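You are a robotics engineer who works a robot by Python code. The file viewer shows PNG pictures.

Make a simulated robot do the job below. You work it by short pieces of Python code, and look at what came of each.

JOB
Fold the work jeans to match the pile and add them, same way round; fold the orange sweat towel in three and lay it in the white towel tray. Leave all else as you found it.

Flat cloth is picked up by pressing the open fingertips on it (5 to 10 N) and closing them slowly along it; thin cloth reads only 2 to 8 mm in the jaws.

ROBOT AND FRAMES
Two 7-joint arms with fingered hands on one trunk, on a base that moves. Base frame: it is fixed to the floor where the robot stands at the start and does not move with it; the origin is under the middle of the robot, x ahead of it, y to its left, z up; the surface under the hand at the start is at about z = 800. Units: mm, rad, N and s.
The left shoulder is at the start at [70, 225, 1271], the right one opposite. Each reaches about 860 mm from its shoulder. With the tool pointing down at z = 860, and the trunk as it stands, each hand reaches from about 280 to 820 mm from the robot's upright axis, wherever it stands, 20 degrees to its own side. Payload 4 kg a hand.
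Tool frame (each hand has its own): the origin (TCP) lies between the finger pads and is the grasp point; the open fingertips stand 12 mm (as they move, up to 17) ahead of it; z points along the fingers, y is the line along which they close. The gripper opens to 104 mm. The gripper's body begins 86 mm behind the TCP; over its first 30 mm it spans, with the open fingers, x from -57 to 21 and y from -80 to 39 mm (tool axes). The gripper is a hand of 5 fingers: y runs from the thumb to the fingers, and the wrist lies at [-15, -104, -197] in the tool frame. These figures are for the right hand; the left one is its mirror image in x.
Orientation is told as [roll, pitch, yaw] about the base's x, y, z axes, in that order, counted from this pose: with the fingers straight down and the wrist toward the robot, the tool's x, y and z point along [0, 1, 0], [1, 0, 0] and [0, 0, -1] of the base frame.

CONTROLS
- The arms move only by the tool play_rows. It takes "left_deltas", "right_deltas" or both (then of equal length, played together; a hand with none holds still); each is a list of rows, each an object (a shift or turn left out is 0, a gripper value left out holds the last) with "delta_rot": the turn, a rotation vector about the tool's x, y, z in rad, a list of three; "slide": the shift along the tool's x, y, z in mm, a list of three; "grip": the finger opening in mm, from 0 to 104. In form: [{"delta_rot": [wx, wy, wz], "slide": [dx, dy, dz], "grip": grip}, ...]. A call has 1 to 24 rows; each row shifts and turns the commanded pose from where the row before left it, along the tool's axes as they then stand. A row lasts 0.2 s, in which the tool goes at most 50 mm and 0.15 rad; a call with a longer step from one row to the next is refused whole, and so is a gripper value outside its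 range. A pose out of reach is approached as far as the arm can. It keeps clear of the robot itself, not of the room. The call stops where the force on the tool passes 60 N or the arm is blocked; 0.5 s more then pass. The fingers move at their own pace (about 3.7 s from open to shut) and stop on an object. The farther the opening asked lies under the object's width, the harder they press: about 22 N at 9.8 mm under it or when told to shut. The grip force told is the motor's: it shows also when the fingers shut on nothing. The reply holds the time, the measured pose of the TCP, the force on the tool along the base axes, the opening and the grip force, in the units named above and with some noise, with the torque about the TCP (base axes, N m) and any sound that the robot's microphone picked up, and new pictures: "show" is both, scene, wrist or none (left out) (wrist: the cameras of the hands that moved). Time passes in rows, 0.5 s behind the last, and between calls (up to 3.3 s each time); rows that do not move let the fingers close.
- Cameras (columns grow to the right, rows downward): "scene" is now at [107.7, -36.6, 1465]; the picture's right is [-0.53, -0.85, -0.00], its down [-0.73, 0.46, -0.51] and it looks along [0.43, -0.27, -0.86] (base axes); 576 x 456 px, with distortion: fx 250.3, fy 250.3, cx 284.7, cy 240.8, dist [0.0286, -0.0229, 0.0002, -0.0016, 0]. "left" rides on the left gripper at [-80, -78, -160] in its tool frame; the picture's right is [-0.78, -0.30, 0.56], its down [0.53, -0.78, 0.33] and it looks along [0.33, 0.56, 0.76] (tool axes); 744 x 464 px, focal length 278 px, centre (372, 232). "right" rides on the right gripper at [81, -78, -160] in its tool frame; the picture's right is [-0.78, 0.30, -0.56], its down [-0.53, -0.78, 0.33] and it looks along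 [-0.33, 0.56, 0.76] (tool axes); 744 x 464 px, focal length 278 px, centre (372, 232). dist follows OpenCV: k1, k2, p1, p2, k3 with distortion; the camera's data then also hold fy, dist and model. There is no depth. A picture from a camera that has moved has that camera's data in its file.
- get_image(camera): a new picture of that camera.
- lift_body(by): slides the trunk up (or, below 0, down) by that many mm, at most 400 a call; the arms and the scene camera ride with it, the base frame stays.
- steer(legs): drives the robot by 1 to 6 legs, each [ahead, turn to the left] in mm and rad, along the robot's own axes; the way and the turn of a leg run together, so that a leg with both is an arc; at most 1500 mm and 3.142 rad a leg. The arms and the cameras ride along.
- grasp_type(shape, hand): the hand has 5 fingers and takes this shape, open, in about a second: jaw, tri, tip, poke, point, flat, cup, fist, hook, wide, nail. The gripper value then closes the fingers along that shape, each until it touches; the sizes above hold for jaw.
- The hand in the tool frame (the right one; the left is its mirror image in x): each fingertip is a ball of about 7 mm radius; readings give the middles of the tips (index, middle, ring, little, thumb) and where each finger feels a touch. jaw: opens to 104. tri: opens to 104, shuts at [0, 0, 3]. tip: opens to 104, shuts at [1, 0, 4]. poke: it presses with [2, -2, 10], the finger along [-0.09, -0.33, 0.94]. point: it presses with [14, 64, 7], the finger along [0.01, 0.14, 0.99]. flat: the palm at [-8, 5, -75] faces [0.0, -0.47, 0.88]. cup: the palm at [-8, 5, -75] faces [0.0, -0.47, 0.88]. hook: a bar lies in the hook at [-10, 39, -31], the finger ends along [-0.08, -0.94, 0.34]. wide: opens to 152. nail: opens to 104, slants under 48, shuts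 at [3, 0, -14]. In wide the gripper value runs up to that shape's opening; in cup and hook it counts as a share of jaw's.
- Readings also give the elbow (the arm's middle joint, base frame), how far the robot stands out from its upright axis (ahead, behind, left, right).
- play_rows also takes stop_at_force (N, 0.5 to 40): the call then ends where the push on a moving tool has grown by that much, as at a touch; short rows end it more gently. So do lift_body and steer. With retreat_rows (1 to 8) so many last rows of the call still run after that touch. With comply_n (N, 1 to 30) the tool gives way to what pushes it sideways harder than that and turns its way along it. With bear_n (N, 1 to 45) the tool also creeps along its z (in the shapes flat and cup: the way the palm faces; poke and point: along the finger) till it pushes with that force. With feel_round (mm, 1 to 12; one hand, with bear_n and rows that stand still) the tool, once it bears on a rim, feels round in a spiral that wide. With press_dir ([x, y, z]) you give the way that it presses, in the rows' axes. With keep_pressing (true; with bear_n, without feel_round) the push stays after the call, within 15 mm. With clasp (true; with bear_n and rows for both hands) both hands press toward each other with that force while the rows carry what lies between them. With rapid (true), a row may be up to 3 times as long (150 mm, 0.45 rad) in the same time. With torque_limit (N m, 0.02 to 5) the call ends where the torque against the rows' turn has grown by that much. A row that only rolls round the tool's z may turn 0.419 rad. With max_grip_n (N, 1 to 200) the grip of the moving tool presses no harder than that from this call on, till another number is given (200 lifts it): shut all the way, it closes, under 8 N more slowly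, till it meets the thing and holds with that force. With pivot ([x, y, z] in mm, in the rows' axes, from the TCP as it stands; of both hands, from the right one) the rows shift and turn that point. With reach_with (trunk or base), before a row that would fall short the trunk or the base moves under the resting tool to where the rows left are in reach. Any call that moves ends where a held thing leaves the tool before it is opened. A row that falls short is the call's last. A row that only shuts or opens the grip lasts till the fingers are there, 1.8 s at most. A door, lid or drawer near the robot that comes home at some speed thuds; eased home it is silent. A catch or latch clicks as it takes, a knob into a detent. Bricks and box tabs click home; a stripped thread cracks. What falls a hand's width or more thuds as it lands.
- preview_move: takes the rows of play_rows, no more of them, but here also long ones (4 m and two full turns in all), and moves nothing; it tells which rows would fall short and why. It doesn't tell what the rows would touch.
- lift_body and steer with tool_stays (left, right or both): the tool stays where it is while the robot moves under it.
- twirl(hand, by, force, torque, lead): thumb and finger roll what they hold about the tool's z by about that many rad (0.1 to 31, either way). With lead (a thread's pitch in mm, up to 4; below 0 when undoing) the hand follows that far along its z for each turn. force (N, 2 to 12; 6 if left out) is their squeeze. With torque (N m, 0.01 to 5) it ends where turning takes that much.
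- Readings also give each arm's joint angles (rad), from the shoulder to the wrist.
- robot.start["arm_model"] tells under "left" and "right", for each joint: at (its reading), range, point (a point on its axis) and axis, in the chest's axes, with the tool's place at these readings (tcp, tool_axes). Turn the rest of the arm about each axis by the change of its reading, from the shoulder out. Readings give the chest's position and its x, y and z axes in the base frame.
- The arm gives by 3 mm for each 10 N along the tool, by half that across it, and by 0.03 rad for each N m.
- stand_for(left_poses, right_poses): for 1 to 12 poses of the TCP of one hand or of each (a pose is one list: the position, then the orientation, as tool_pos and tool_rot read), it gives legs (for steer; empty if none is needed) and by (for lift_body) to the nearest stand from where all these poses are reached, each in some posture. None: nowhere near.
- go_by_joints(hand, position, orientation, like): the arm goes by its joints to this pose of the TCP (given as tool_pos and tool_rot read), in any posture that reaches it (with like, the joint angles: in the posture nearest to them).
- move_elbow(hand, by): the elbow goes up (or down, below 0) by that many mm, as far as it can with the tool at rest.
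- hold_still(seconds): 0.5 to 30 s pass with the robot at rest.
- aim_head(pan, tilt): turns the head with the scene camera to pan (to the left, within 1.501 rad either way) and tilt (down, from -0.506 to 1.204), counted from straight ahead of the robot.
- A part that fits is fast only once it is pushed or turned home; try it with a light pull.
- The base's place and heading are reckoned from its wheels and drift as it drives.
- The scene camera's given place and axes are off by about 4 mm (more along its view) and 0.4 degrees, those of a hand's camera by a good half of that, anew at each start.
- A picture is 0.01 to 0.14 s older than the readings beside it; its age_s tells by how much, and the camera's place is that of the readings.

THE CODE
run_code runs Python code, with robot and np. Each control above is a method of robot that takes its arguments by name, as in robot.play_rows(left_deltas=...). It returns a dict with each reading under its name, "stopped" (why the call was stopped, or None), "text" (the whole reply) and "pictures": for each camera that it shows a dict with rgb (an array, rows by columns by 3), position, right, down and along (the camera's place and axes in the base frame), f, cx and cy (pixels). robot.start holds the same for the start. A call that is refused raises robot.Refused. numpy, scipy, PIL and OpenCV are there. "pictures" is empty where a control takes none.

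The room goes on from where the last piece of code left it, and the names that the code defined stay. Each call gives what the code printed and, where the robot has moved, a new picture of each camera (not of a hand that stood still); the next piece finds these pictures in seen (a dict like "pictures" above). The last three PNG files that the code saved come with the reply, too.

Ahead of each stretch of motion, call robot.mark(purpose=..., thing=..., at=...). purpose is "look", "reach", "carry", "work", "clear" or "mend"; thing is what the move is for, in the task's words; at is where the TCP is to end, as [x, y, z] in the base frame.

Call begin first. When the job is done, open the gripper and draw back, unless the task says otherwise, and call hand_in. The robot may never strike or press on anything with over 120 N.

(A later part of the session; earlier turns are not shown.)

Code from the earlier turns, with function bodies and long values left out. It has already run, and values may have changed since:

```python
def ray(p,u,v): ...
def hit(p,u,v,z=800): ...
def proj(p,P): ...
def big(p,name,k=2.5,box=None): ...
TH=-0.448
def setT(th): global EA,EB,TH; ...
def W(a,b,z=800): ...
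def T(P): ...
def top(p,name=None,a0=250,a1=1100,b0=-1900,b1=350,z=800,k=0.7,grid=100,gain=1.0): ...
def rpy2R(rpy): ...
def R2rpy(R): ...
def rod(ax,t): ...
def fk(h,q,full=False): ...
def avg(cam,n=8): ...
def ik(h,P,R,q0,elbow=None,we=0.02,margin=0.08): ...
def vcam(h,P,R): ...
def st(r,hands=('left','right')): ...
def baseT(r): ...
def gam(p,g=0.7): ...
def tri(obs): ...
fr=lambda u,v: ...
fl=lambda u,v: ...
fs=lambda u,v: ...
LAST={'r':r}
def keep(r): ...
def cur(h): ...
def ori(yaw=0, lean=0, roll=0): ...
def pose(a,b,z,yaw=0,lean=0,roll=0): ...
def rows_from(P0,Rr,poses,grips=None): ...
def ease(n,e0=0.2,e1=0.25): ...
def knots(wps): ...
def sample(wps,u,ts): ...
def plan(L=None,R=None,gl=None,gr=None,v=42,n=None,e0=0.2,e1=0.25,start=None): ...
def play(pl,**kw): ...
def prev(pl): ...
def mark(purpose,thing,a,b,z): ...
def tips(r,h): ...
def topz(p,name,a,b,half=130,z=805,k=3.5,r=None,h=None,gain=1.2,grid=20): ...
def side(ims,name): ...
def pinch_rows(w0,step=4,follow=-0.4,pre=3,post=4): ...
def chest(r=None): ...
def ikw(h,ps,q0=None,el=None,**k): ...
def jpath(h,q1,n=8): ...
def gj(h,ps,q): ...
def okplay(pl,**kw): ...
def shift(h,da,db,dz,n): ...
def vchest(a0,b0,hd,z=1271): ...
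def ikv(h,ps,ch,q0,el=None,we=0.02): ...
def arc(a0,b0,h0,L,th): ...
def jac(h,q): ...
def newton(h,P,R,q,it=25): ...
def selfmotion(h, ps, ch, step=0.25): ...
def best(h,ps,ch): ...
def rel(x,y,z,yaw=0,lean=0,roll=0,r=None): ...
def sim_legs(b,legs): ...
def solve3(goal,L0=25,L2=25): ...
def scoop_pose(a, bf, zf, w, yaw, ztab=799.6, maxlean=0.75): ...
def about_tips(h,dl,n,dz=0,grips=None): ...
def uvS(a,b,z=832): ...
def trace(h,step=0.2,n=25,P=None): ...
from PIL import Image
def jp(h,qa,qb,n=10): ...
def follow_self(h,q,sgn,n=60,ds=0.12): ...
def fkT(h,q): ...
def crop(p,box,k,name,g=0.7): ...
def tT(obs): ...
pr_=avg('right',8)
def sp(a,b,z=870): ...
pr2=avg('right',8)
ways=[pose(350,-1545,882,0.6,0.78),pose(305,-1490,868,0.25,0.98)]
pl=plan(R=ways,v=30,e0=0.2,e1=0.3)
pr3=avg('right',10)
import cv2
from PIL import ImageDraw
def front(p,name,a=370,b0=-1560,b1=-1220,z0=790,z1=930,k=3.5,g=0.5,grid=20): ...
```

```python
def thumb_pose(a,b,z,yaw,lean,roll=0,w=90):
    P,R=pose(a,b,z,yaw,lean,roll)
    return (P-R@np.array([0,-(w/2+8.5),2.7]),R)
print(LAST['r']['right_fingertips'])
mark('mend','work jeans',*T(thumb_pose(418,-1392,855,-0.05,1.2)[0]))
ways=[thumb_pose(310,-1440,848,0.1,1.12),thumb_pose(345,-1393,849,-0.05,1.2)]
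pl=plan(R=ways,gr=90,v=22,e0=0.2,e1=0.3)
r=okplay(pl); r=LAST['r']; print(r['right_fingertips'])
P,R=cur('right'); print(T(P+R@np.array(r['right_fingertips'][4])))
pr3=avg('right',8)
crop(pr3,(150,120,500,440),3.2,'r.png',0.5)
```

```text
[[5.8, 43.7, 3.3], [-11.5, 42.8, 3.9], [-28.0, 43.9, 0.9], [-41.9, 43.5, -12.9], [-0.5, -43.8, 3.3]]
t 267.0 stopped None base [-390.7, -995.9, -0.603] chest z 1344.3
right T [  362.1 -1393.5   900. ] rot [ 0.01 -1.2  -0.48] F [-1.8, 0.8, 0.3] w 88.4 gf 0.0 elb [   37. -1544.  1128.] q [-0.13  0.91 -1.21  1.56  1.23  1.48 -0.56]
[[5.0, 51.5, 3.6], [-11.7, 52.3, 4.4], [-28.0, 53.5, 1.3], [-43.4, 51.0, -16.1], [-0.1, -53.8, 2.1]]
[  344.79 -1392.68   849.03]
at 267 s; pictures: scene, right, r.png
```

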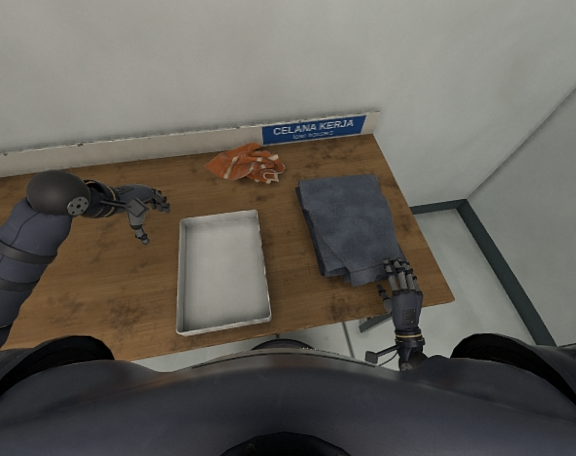

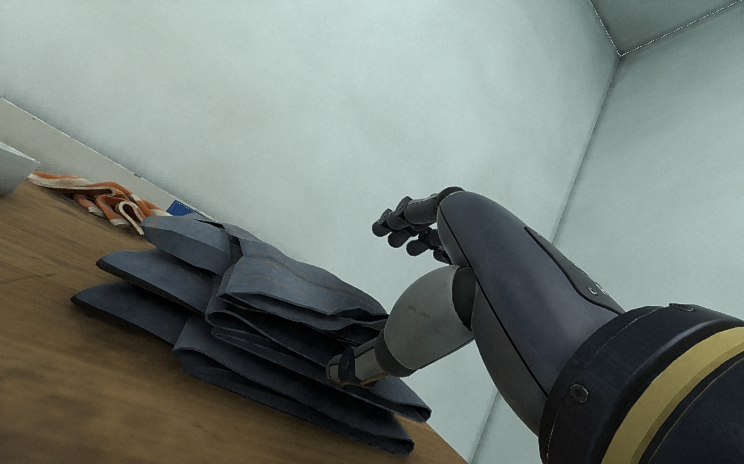

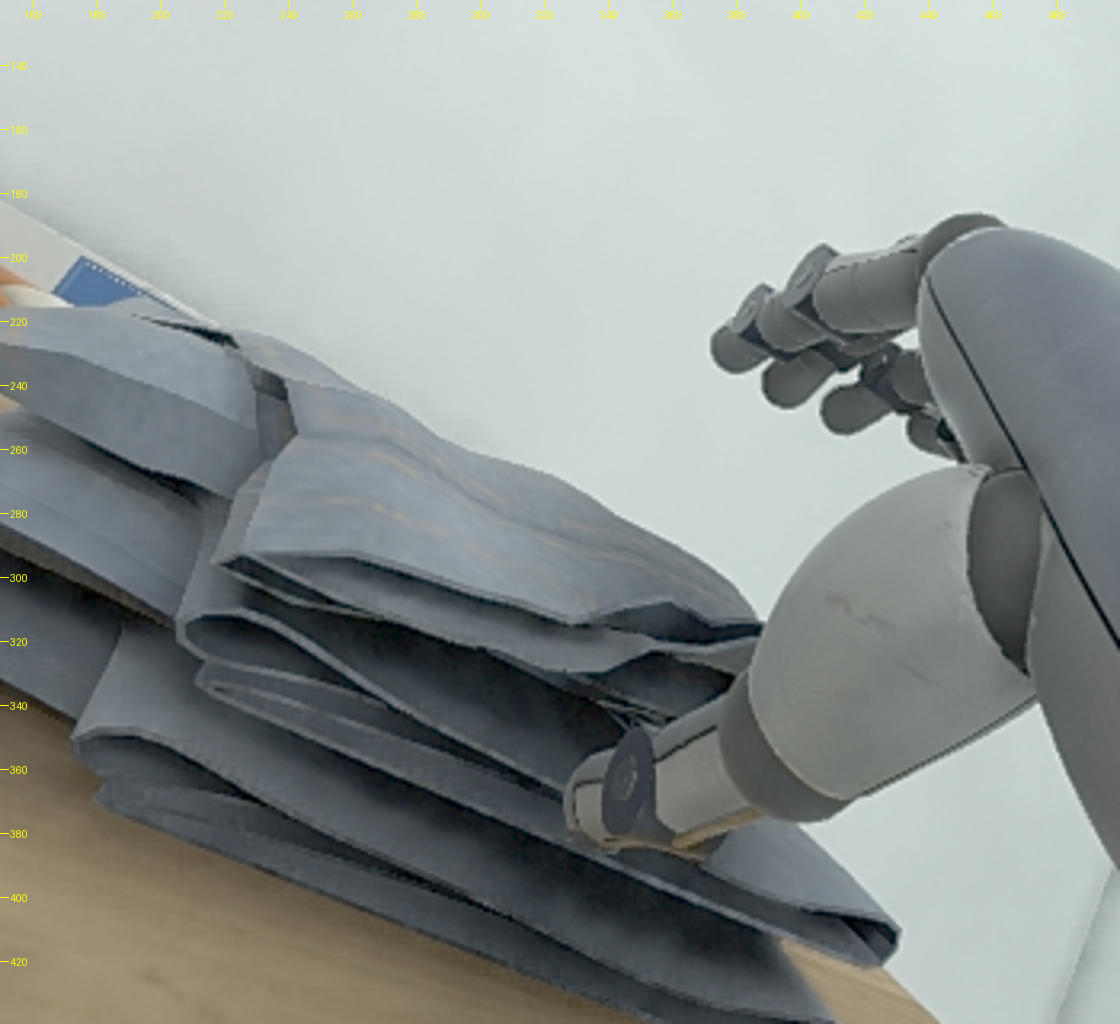

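```python
def hit_a(p,u,v,a):
    d=np.array(p['right'])*(u-p['cx'])/p['f']+np.array(p['down'])*(v-p['cy'])/p['f']+np.array(p['along'])
    o=T(np.array(p['position'])); dd=T(d)
    return o+dd*(a-o[0])/dd[0]
for nm,uv in [('ours low',(322,331)),('ours low2',(340,341)),('pile top',(325,367)),('pile top2',(300,354)),('pile right',(430,413)),('ours left',(218,297))]:
    print(nm,[hit_a(pr3,*uv,a).round(0) for a in (358,366,375)])
print(tT([(pr3,430,412),(pr2,273,279)]),tT([(pr3,218,297),(pr2,214,120)]))
```

```text
ours low [array([  358., -1380.,   860.]), array([  366., -1383.,   859.]), array([  375., -1387.,   858.])]
ours low2 [array([  358., -1394.,   860.]), array([  366., -1398.,   858.]), array([  375., -1403.,   857.])]
pile top [array([  358., -1394.,   842.]), array([  366., -1398.,   840.]), array([  375., -1402.,   838.])]
pile top2 [array([  358., -1375.,   843.]), array([  366., -1378.,   841.]), array([  375., -1381.,   839.])]
pile right [array([  358., -1491.,   841.]), array([  366., -1499.,   839.]), array([  375., -1509.,   837.])]
ours left [array([  358., -1317.,   853.]), array([  366., -1318.,   851.]), array([  375., -1318.,   850.])]
(array([  377., -1511.,   837.]), [0.1, 0.1]) (array([  362., -1317.,   854.]), [4.1, 2.1])
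at 267 s; pictures: none, as the robot has not moved
```

```python
ways=[thumb_pose(385,-1390,849.5,-0.05,1.25),thumb_pose(428,-1390,856,-0.05,1.3)]
pl=plan(R=ways,v=10,e0=0.1,e1=0.2)
r=okplay(pl,stop_at_force=7); r=LAST['r']
if not r['stopped']:
    mark('mend','work jeans',*T(thumb_pose(430,-1412,900,-0.05,1.35)[0]))
    ways=[thumb_pose(430,-1393,880,-0.05,1.33),thumb_pose(430,-1412,900,-0.05,1.35)]
    r=okplay(plan(R=ways,v=10,e0=0.1,e1=0.2)); r=LAST['r']
pr4=avg('right',8); ps_=avg('scene',6)
crop(pr4,(150,160,520,464),3.0,'r.png',0.5)
crop(ps_,(285,165,440,310),6.5,'s.png',0.55)
```

```text
t 269.0 stopped stopped in row 5 (right hand): the force on the tool changed by as much as was asked; the commanded pose now lies on the row's line, as far along as the tool got base [-390.7, -995.9, -0.603] chest z 1344.3
right T [  385.4 -1391.2   900.8] rot [-0.01 -1.23 -0.47] F [-5.4, 1.8, 0.9] w 89.8 gf 0.0 elb [   46. -1537.  1118.] q [-0.09  0.87 -1.19  1.53  1.22  1.45 -0.56]
at 269 s; pictures: scene, right, r.png, s.png
```

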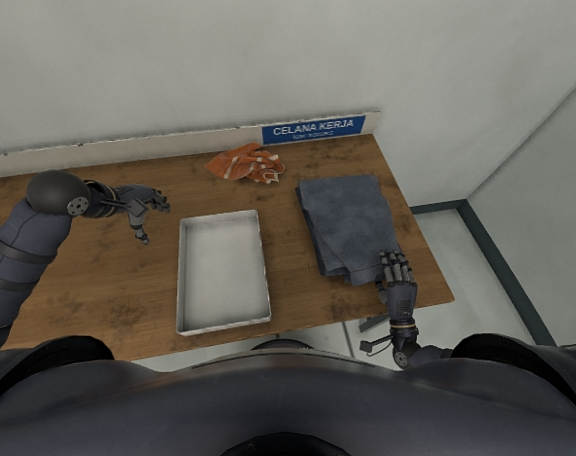

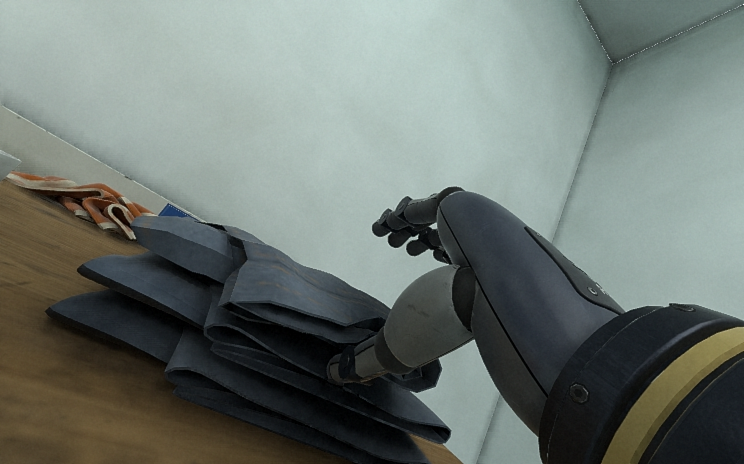

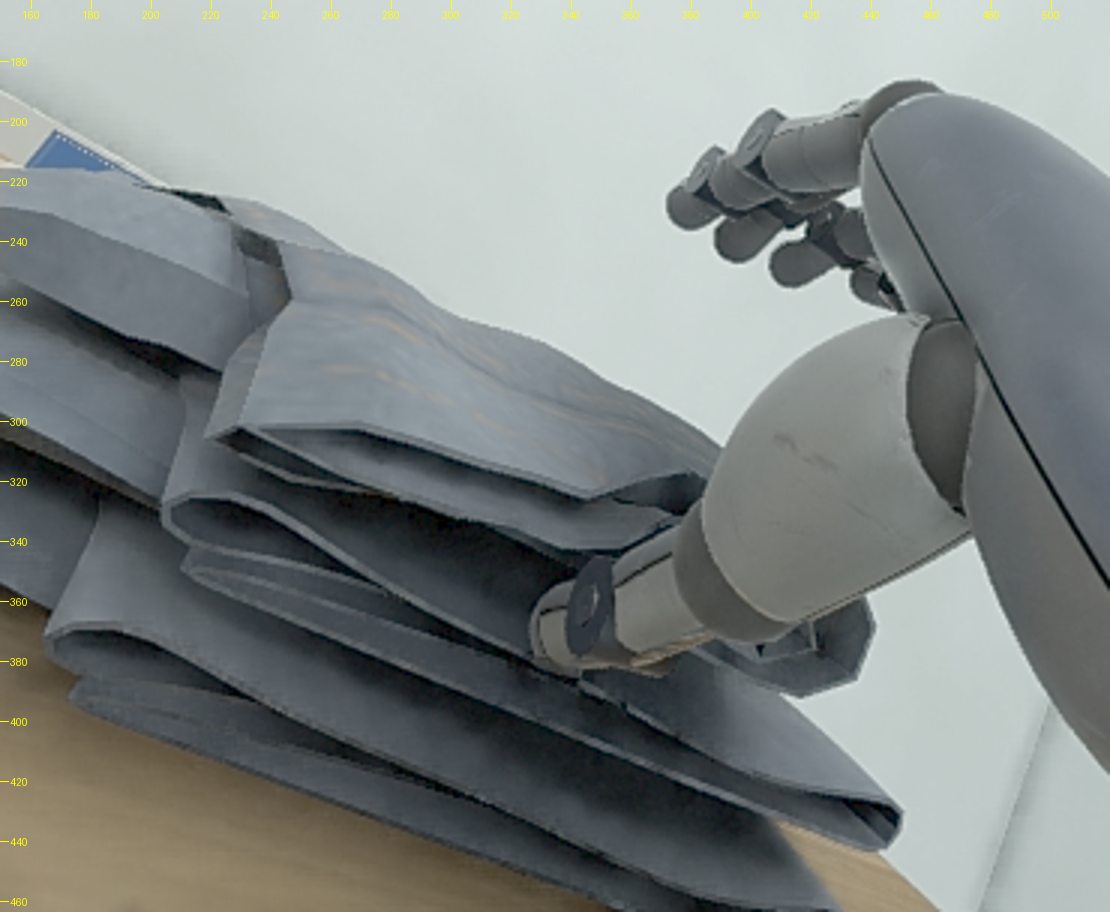

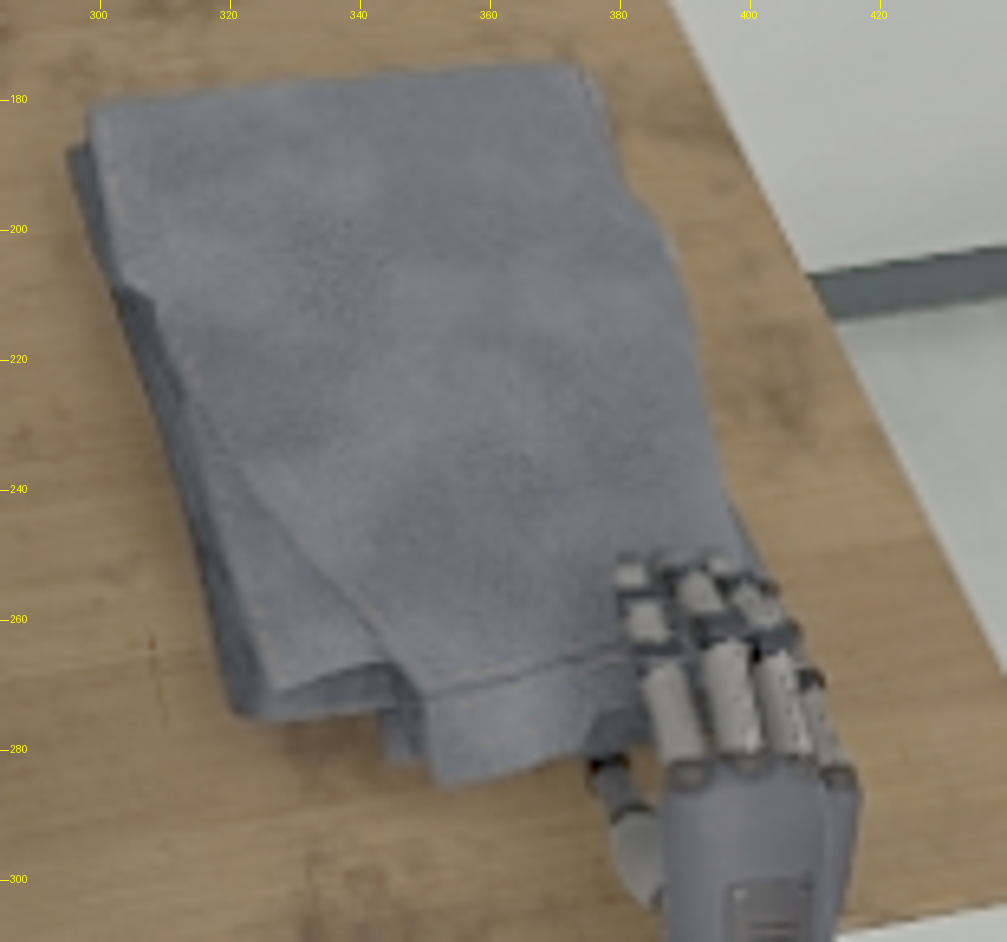

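```python
P,R=cur('right'); print(T(P+R@np.array(LAST['r']['right_fingertips'][4])))
mark('mend','work jeans',*T(thumb_pose(425,-1391,861,-0.05,1.3)[0]))
ways=[thumb_pose(367,-1391,856,-0.05,1.24),thumb_pose(371,-1391,863,-0.05,1.25),thumb_pose(390,-1391,862,-0.05,1.28),thumb_pose(425,-1391,860,-0.05,1.3)]
pl=plan(R=ways,v=7,e0=0.1,e1=0.2)
r=okplay(pl,stop_at_force=8); r=LAST['r']
pr4=avg('right',8); ps_=avg('scene',6)
crop(pr4,(150,160,520,464),3.0,'r.png',0.5)
crop(ps_,(285,165,440,310),6.5,'s.png',0.55)
```

```text
[  370.1  -1391.43   849.67]
t 270.9 stopped stopped in row 6 (right hand): the force on the tool changed by as much as was asked; the commanded pose now lies on the row's line, as far along as the tool got base [-390.6, -996.0, -0.603] chest z 1344.3
right T [  392.3 -1391.2   914.5] rot [ 0.02 -1.27 -0.5 ] F [-3.6, 1.6, 0.8] w 91.4 gf 0.0 elb [   48. -1538.  1119.] q [-0.09  0.87 -1.17  1.55  1.21  1.46 -0.56]
at 271 s; pictures: scene, right, r.png, s.png
```

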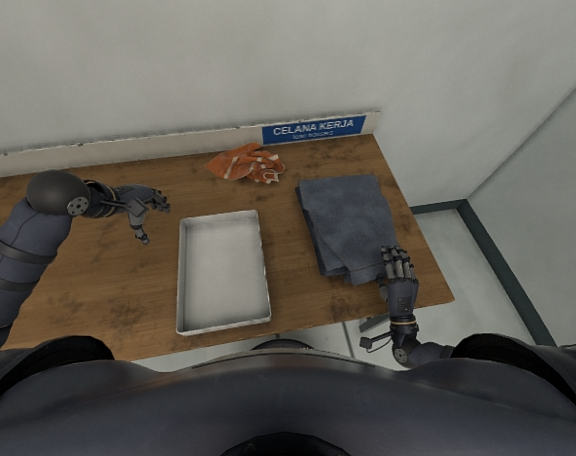

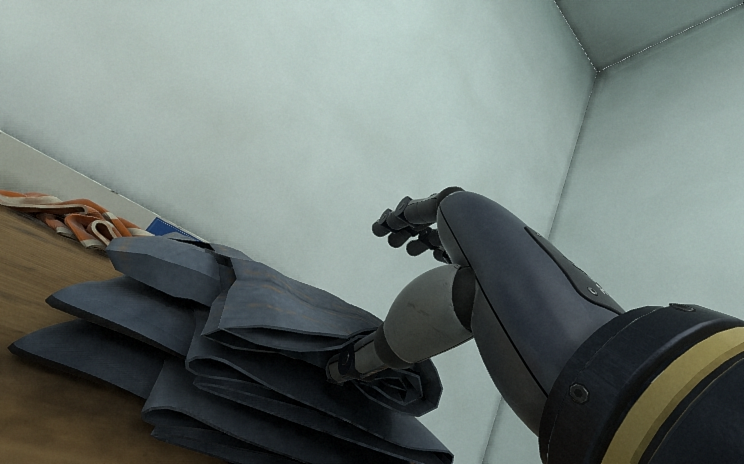

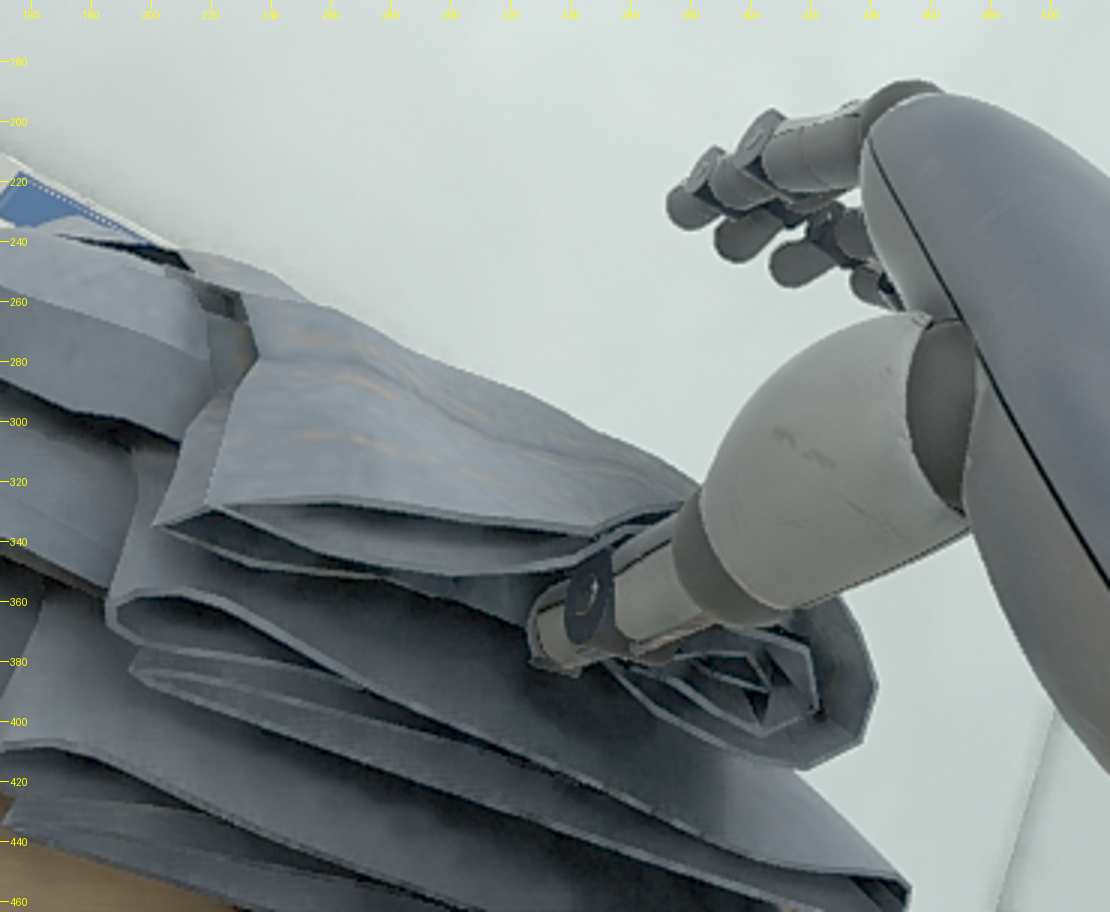

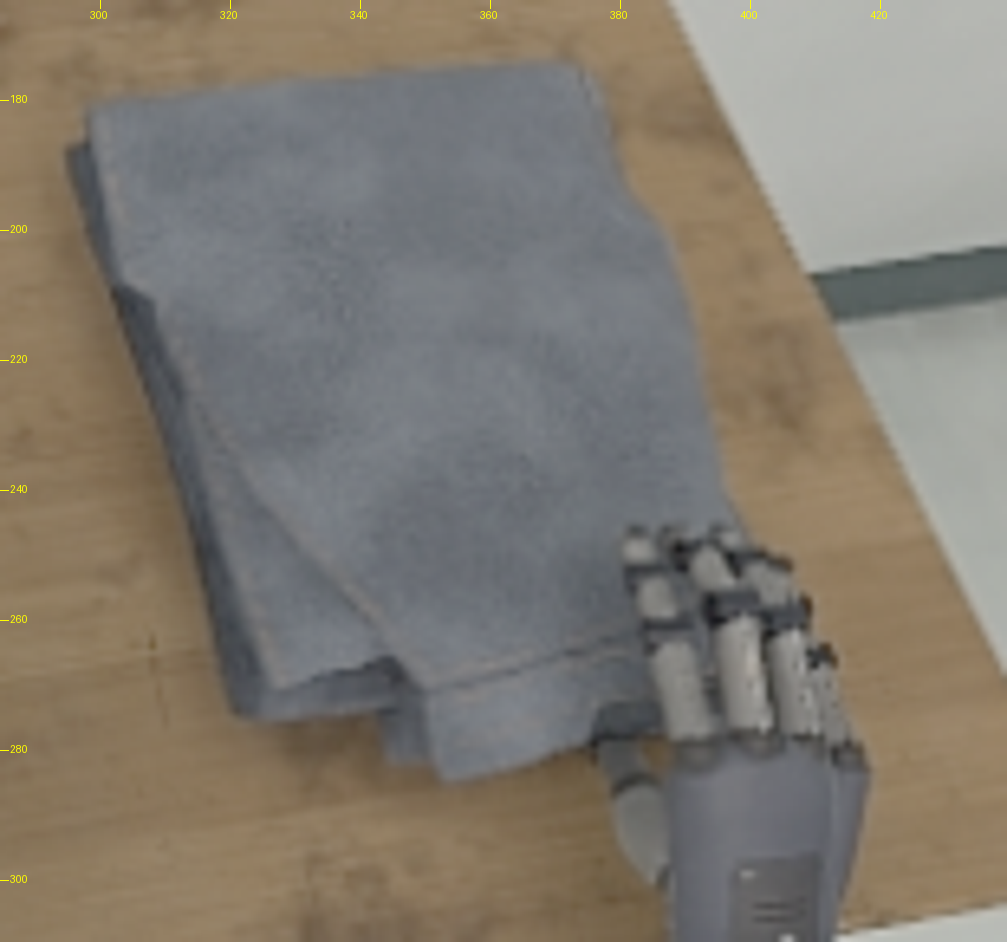

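```python
mark('mend','work jeans',*T(thumb_pose(415,-1392,882,-0.05,1.55)[0]))
ways=[thumb_pose(381,-1391,874,-0.05,1.43),thumb_pose(395,-1391,882,-0.05,1.53),thumb_pose(415,-1392,882,-0.05,1.55)]
pl=plan(R=ways,n=10,e0=0.1,e1=0.2)
r=okplay(pl,stop_at_force=11); r=LAST['r']
pr4=avg('right',8); ps_=avg('scene',6)
crop(pr4,(150,160,520,464),3.0,'r.png',0.5)
crop(ps_,(285,165,440,310),6.5,'s.png',0.55)
```

```text
t 273.7 stopped None base [-390.7, -995.9, -0.603] chest z 1344.3
right T [  413.7 -1392.5   935.5] rot [-0.04 -1.56 -0.45] F [-3.7, 0.3, 0.2] w 85.1 gf 0.1 elb [   71. -1507.  1086.] q [-0.01  0.73 -1.13  1.31  1.04  1.66 -0.45]
at 274 s; pictures: scene, right, r.png, s.png
```

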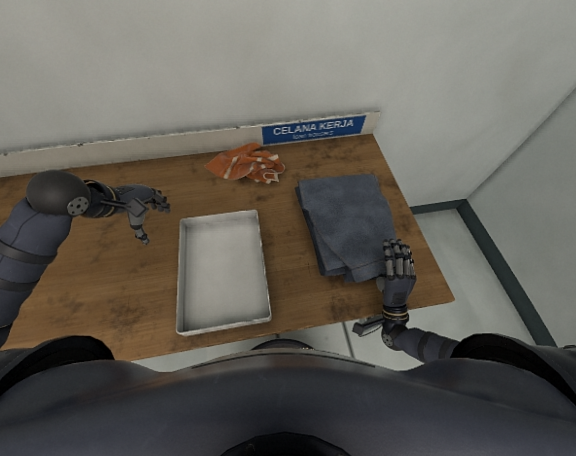

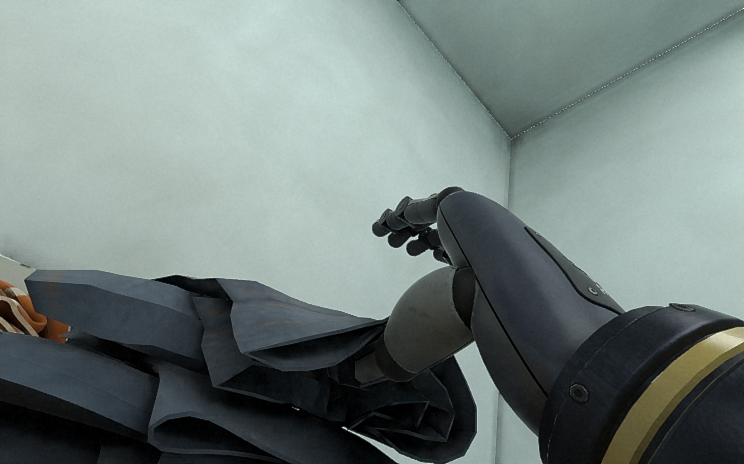

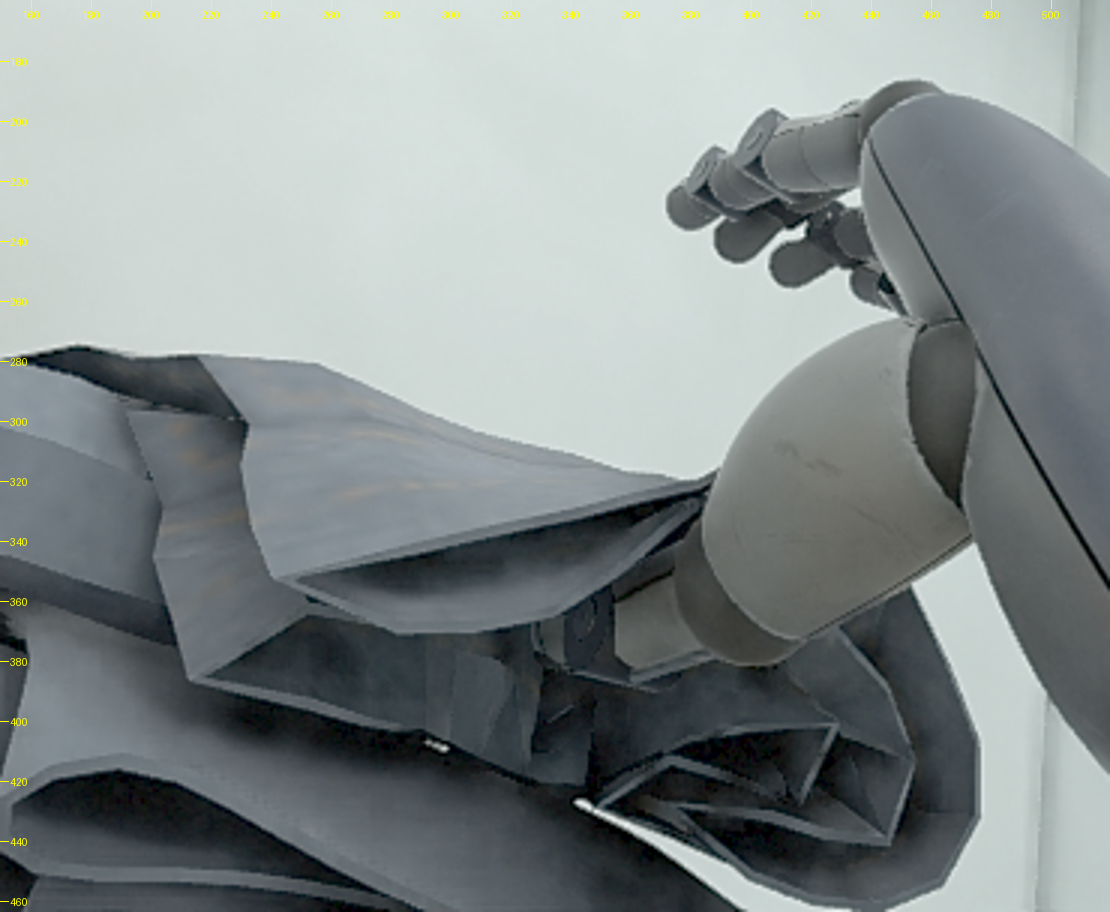

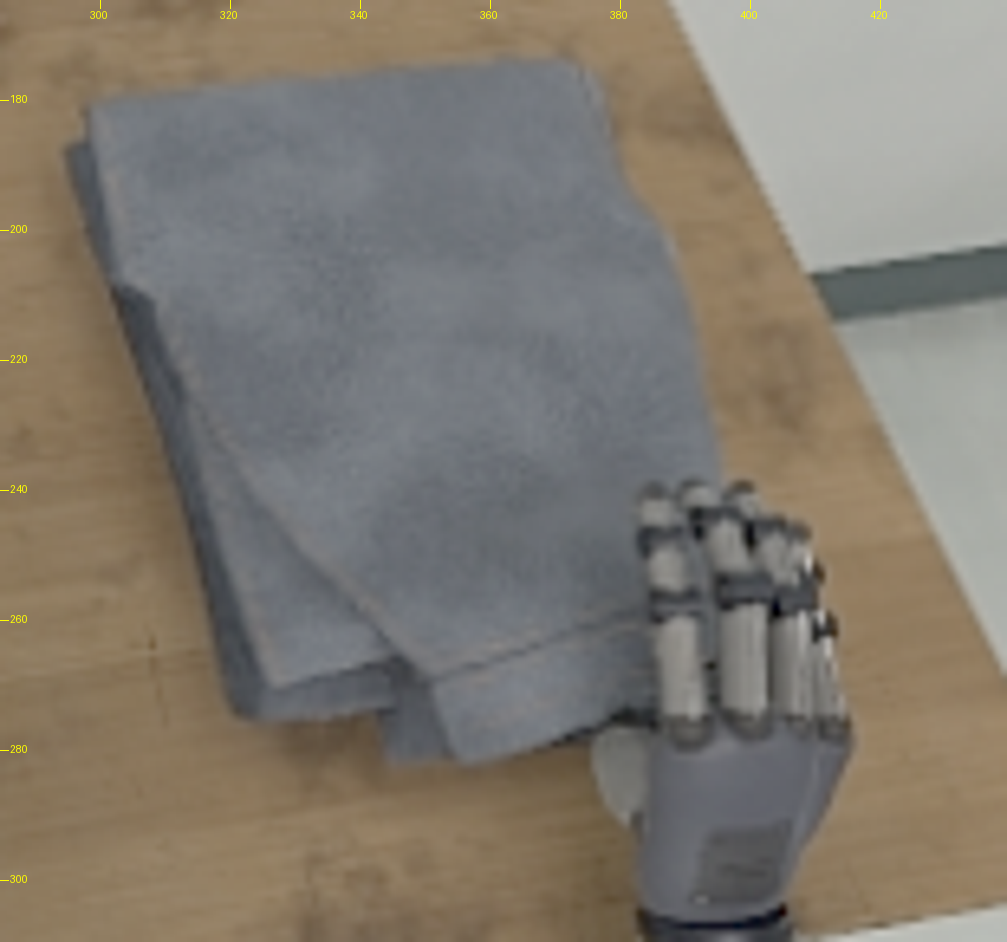

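```python
mark('mend','work jeans',*T(thumb_pose(412,-1445,912,-0.05,1.55)[0]))
ways=[thumb_pose(411,-1396,905,-0.05,1.55),thumb_pose(410,-1415,916,-0.05,1.55),thumb_pose(412,-1445,912,-0.05,1.55)]
pl=plan(R=ways,v=9,e0=0.1,e1=0.2)
r=okplay(pl,stop_at_force=11); r=LAST['r']
pr4=avg('right',8); ps_=avg('scene',6)
crop(pr4,(150,220,560,464),2.8,'r.png',0.5)
crop(ps_,(285,165,450,310),6.5,'s.png',0.55)
```

```text
t 277.4 stopped None base [-390.7, -995.9, -0.603] chest z 1344.2
right T [  410.7 -1444.4   965.7] rot [ 0.04 -1.56 -0.52] F [-2.0, 0.5, -1.0] w 89.1 gf 0.0 elb [   63. -1543.  1120.] q [-0.02  0.88 -1.11  1.4   1.1   1.66 -0.39]
at 277 s; pictures: scene, right, r.png, s.png
```

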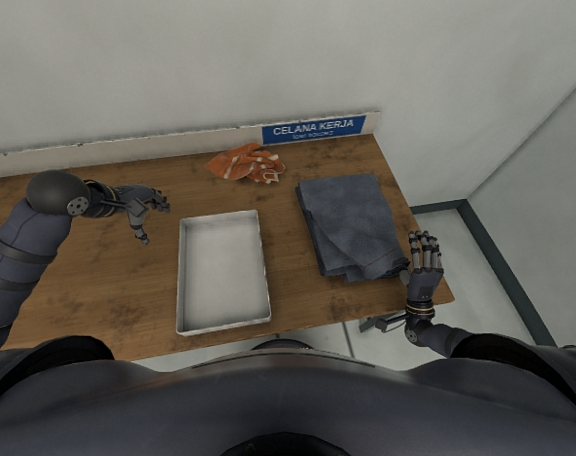

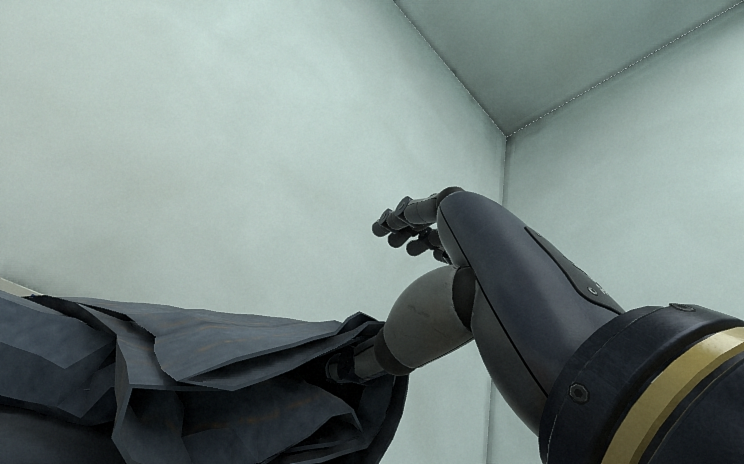

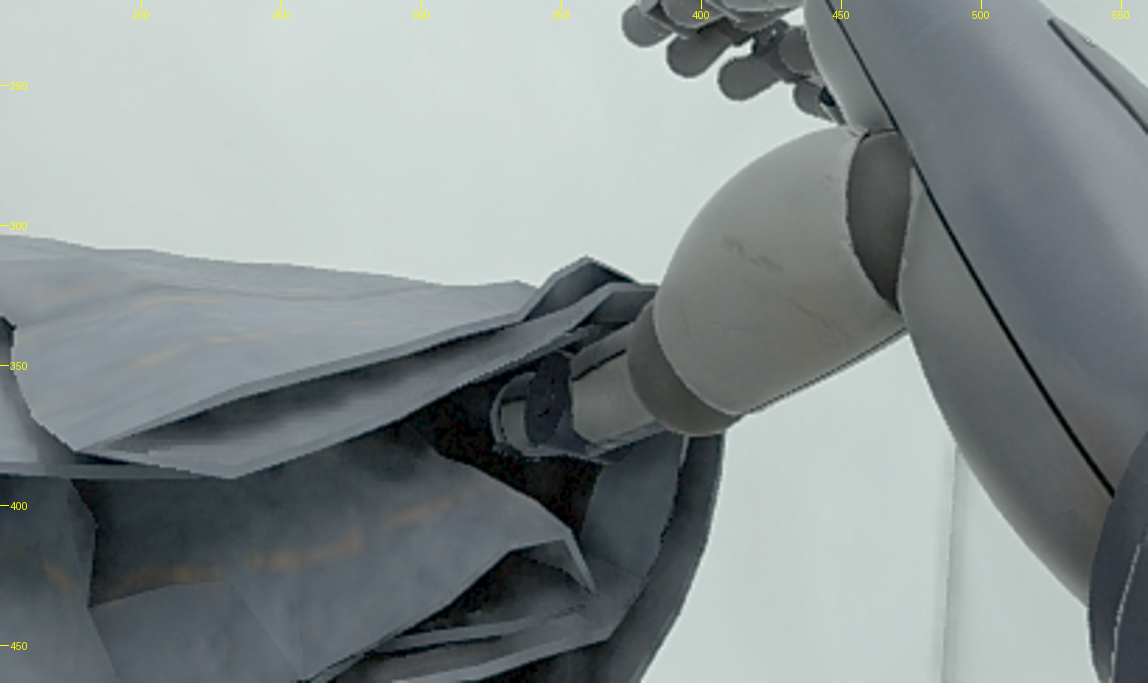

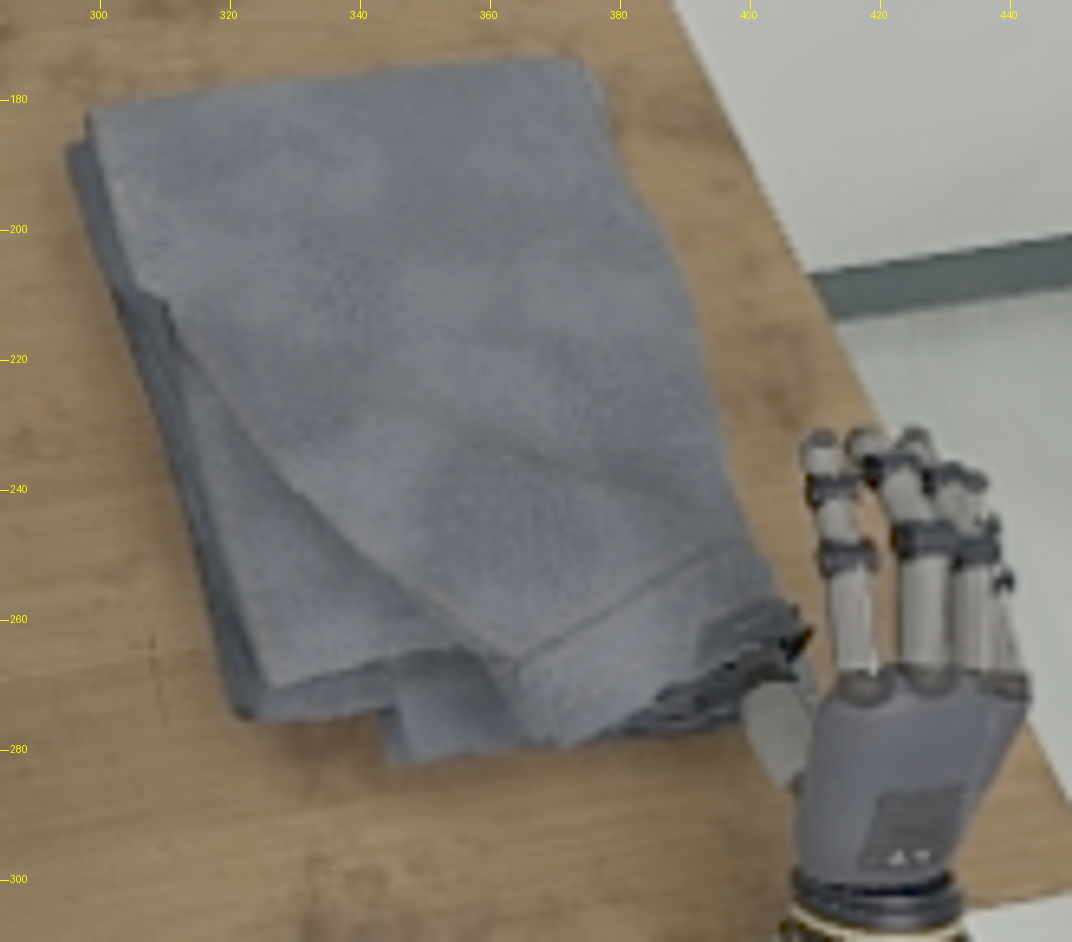

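```python
print('upper left corner',tT([(pr4,178,382),(ps_,368,279)]))
print('stitch left',tT([(pr4,155,337),(ps_,364,267)]))
for uv in [(113,435),(130,388),(115,340),(178,382)]:
    print(uv,[hit_a(pr4,*uv,a).round(0) for a in (365,380,400,420)])
top(ps_,'t.png',a0=320,a1=800,b0=-1560,b1=-1200,z=872,k=2.2,grid=50,gain=1.6)
crop(pr4,(0,260,430,464),2.8,'r.png',0.45)
for yaw in (-0.6,-0.9,-1.2):
    tg=pose(398,-1372,885,yaw,0.2); print(yaw,best('left',tg,chest()))
```

```text
upper left corner (array([  372., -1361.,   879.]), [34.3, 3.3])
stitch left (array([  404., -1352.,   890.]), [12.8, 1.6])
(113, 435) [array([  365., -1362.,   867.]), array([  380., -1363.,   864.]), array([  400., -1364.,   860.]), array([  420., -1365.,   856.])]
(130, 388) [array([  365., -1358.,   878.]), array([  380., -1359.,   876.]), array([  400., -1359.,   874.]), array([  420., -1360.,   872.])]
(115, 340) [array([  365., -1348.,   887.]), array([  380., -1347.,   886.]), array([  400., -1345.,   886.]), array([  420., -1344.,   885.])]
(178, 382) [array([  365., -1368.,   882.]), array([  380., -1370.,   882.]), array([  400., -1372.,   880.]), array([  420., -1375.,   879.])]
-0.6 (np.float64(0.19575676151235838), array([ 0.53, -0.21, -1.53,  1.36, -0.26, -1.23,  1.23]), array([ 318.5 , -970.58, 1069.31]))
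-0.9 (np.float64(0.29527014538742874), array([ 0.59, -0.11, -1.52,  1.43, -0.08, -1.01,  0.98]), array([ 344.65, -942.4 , 1074.29]))
-1.2 (np.float64(0.3594297539156904), array([ 0.68, -0.04, -1.54,  1.43,  0.2 , -0.79,  0.66]), array([ 372.42, -925.76, 1089.04]))
at 277 s; pictures: t.png, r.png
```

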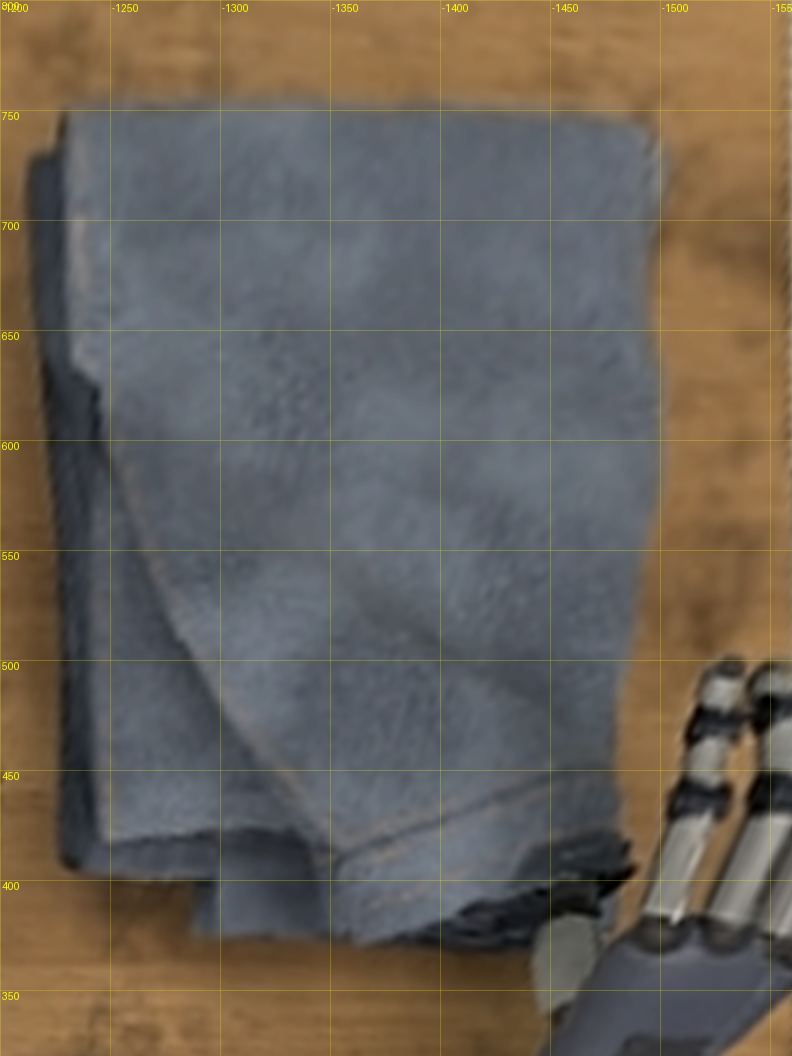

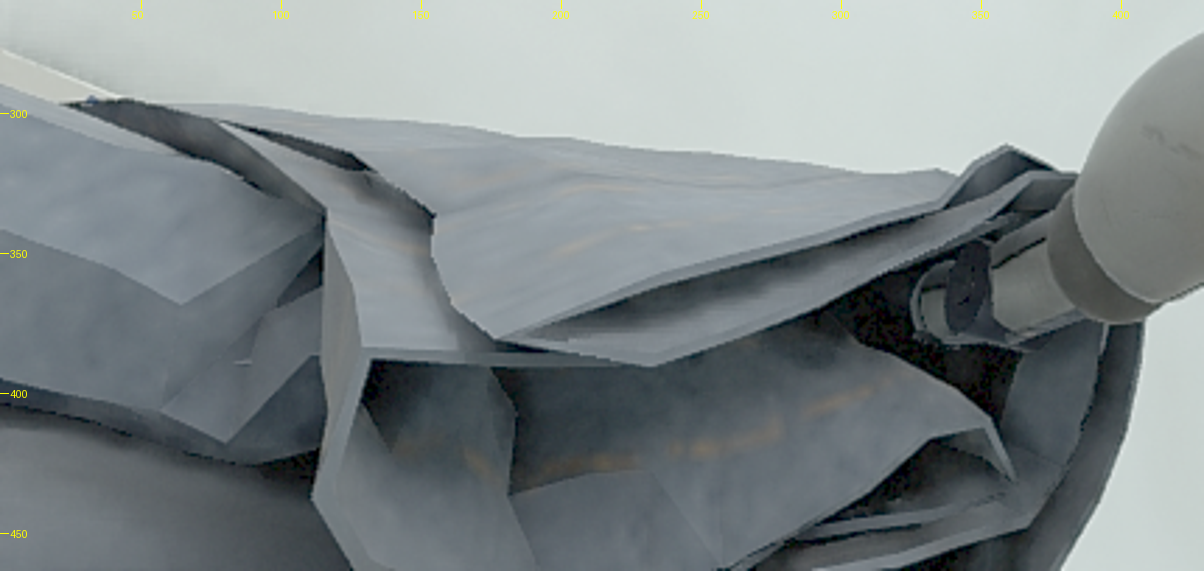

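```python
tg=thumb_pose(383,-1325,866,-1.15,0.8,w=60)
mark('mend','work jeans',*T(tg[0]))
ways=[pose(440,-1060,1000,-0.75,0.3),pose(385,-1240,935,-1.1,0.7),tg]
pl=plan(L=ways,gl=60,v=36,e0=0.2,e1=0.3)
r=okplay(pl); r=LAST['r']
pl4=avg('left',8); pr4=avg('right',6)
crop(pl4,(250,150,620,464),3.0,'l.png',0.55)
crop(pr4,(0,220,430,464),2.8,'r.png',0.45)
```

```text
t 282.0 stopped None base [-390.7, -995.9, -0.603] chest z 1344.2
left T [  392.4 -1348.2   896. ] rot [-0.   -0.8  -1.58] F [1.5, 0.2, -0.7] w 59.7 gf 0.1 elb [ 195. -867. 1014.] q [ 0.04  0.04 -0.99  1.47 -0.03 -0.01  0.08]
at 282 s; pictures: scene, left, l.png, r.png
```

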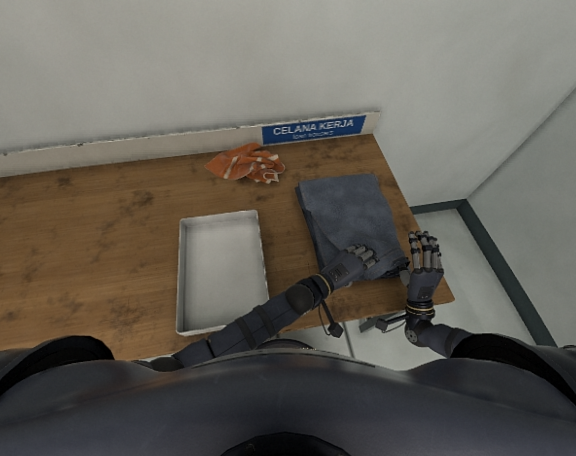

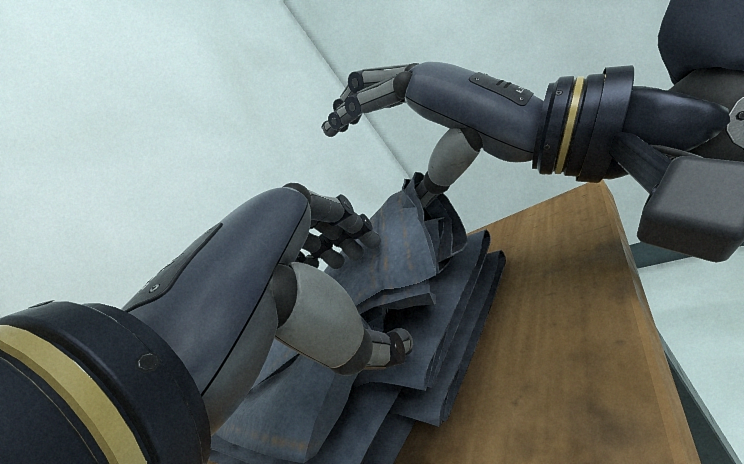

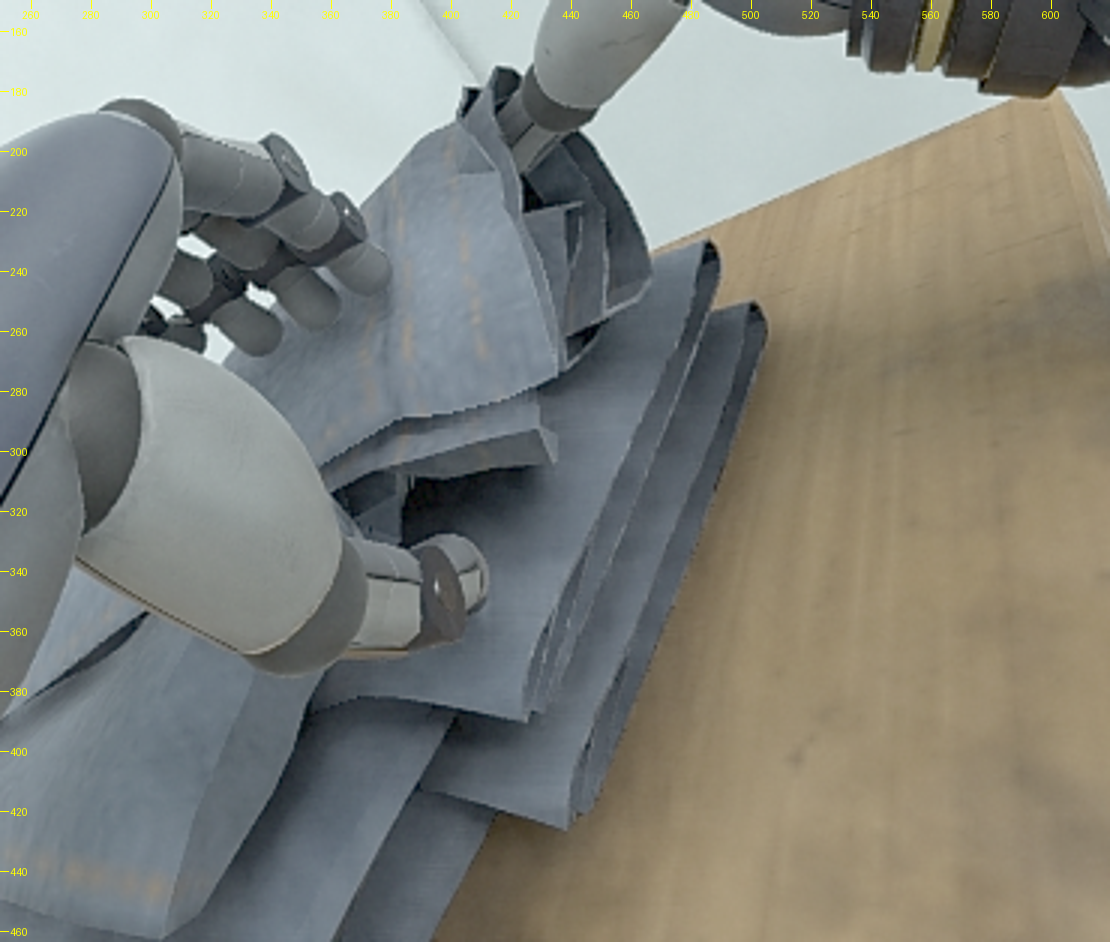

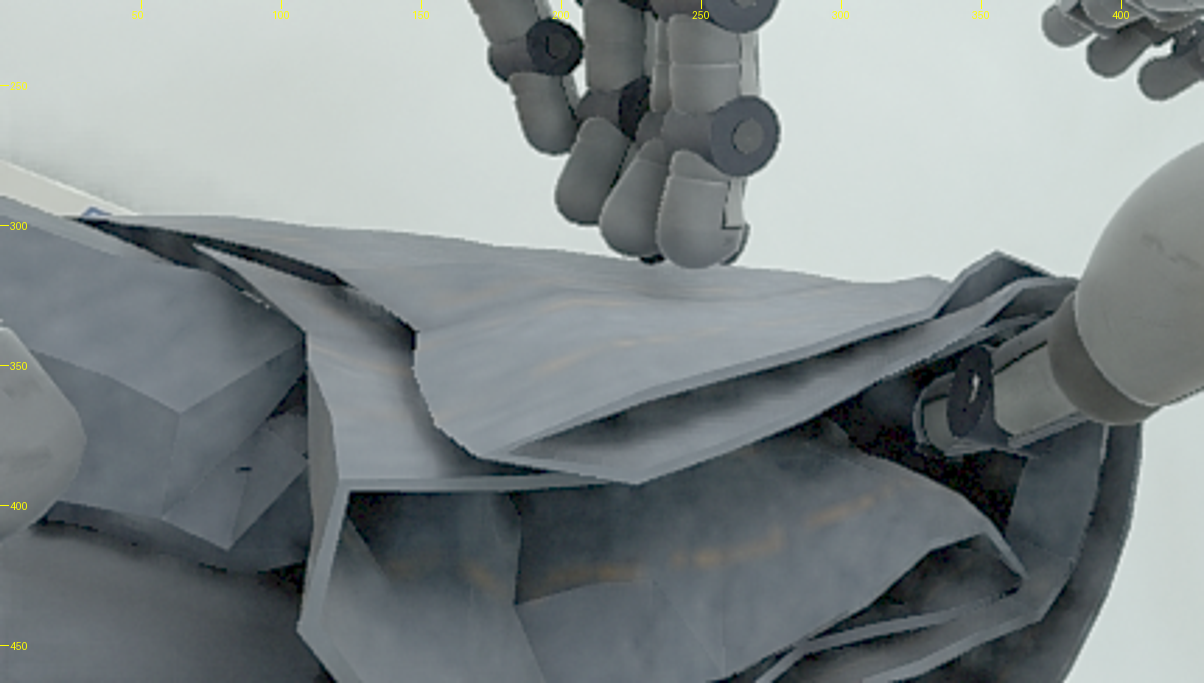

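```python
for nm,u1,u2 in [('upper corner',(435,275),(170,383)),('lower seam',(429,292),(121,392)),('ply4',(435,304),(107,444)),('lower stitch',(383,306),(108,338)),('upper stitch',(383,289),(148,338)),('peak',(415,172),(356,310)),('ply4 roll',(443,217),(350,410))]:
    print(nm,tT([(pl4,*u1),(pr4,*u2)]))
print(tT([(pl4,487,229),(pr2,273,279)]),tT([(pl4,425,390),(pr3,212,313)]))
```

```text
upper corner (array([  361., -1366.,   880.]), [2.2, 6.9])
lower seam (array([  367., -1357.,   875.]), [2.1, 7.1])
ply4 (array([  373., -1362.,   862.]), [2.6, 9.6])
lower stitch (array([  395., -1343.,   883.]), [3.6, 9.7])
upper stitch (array([  397., -1354.,   889.]), [1.9, 4.5])
peak (array([  365., -1421.,   935.]), [7.2, 12.1])
ply4 roll (array([  373., -1437.,   892.]), [0.2, 0.4])
(array([  378., -1510.,   837.]), [0.6, 0.9]) (array([  381., -1318.,   836.]), [7.1, 7.4])
at 282 s; pictures: none, as the robot has not moved
```

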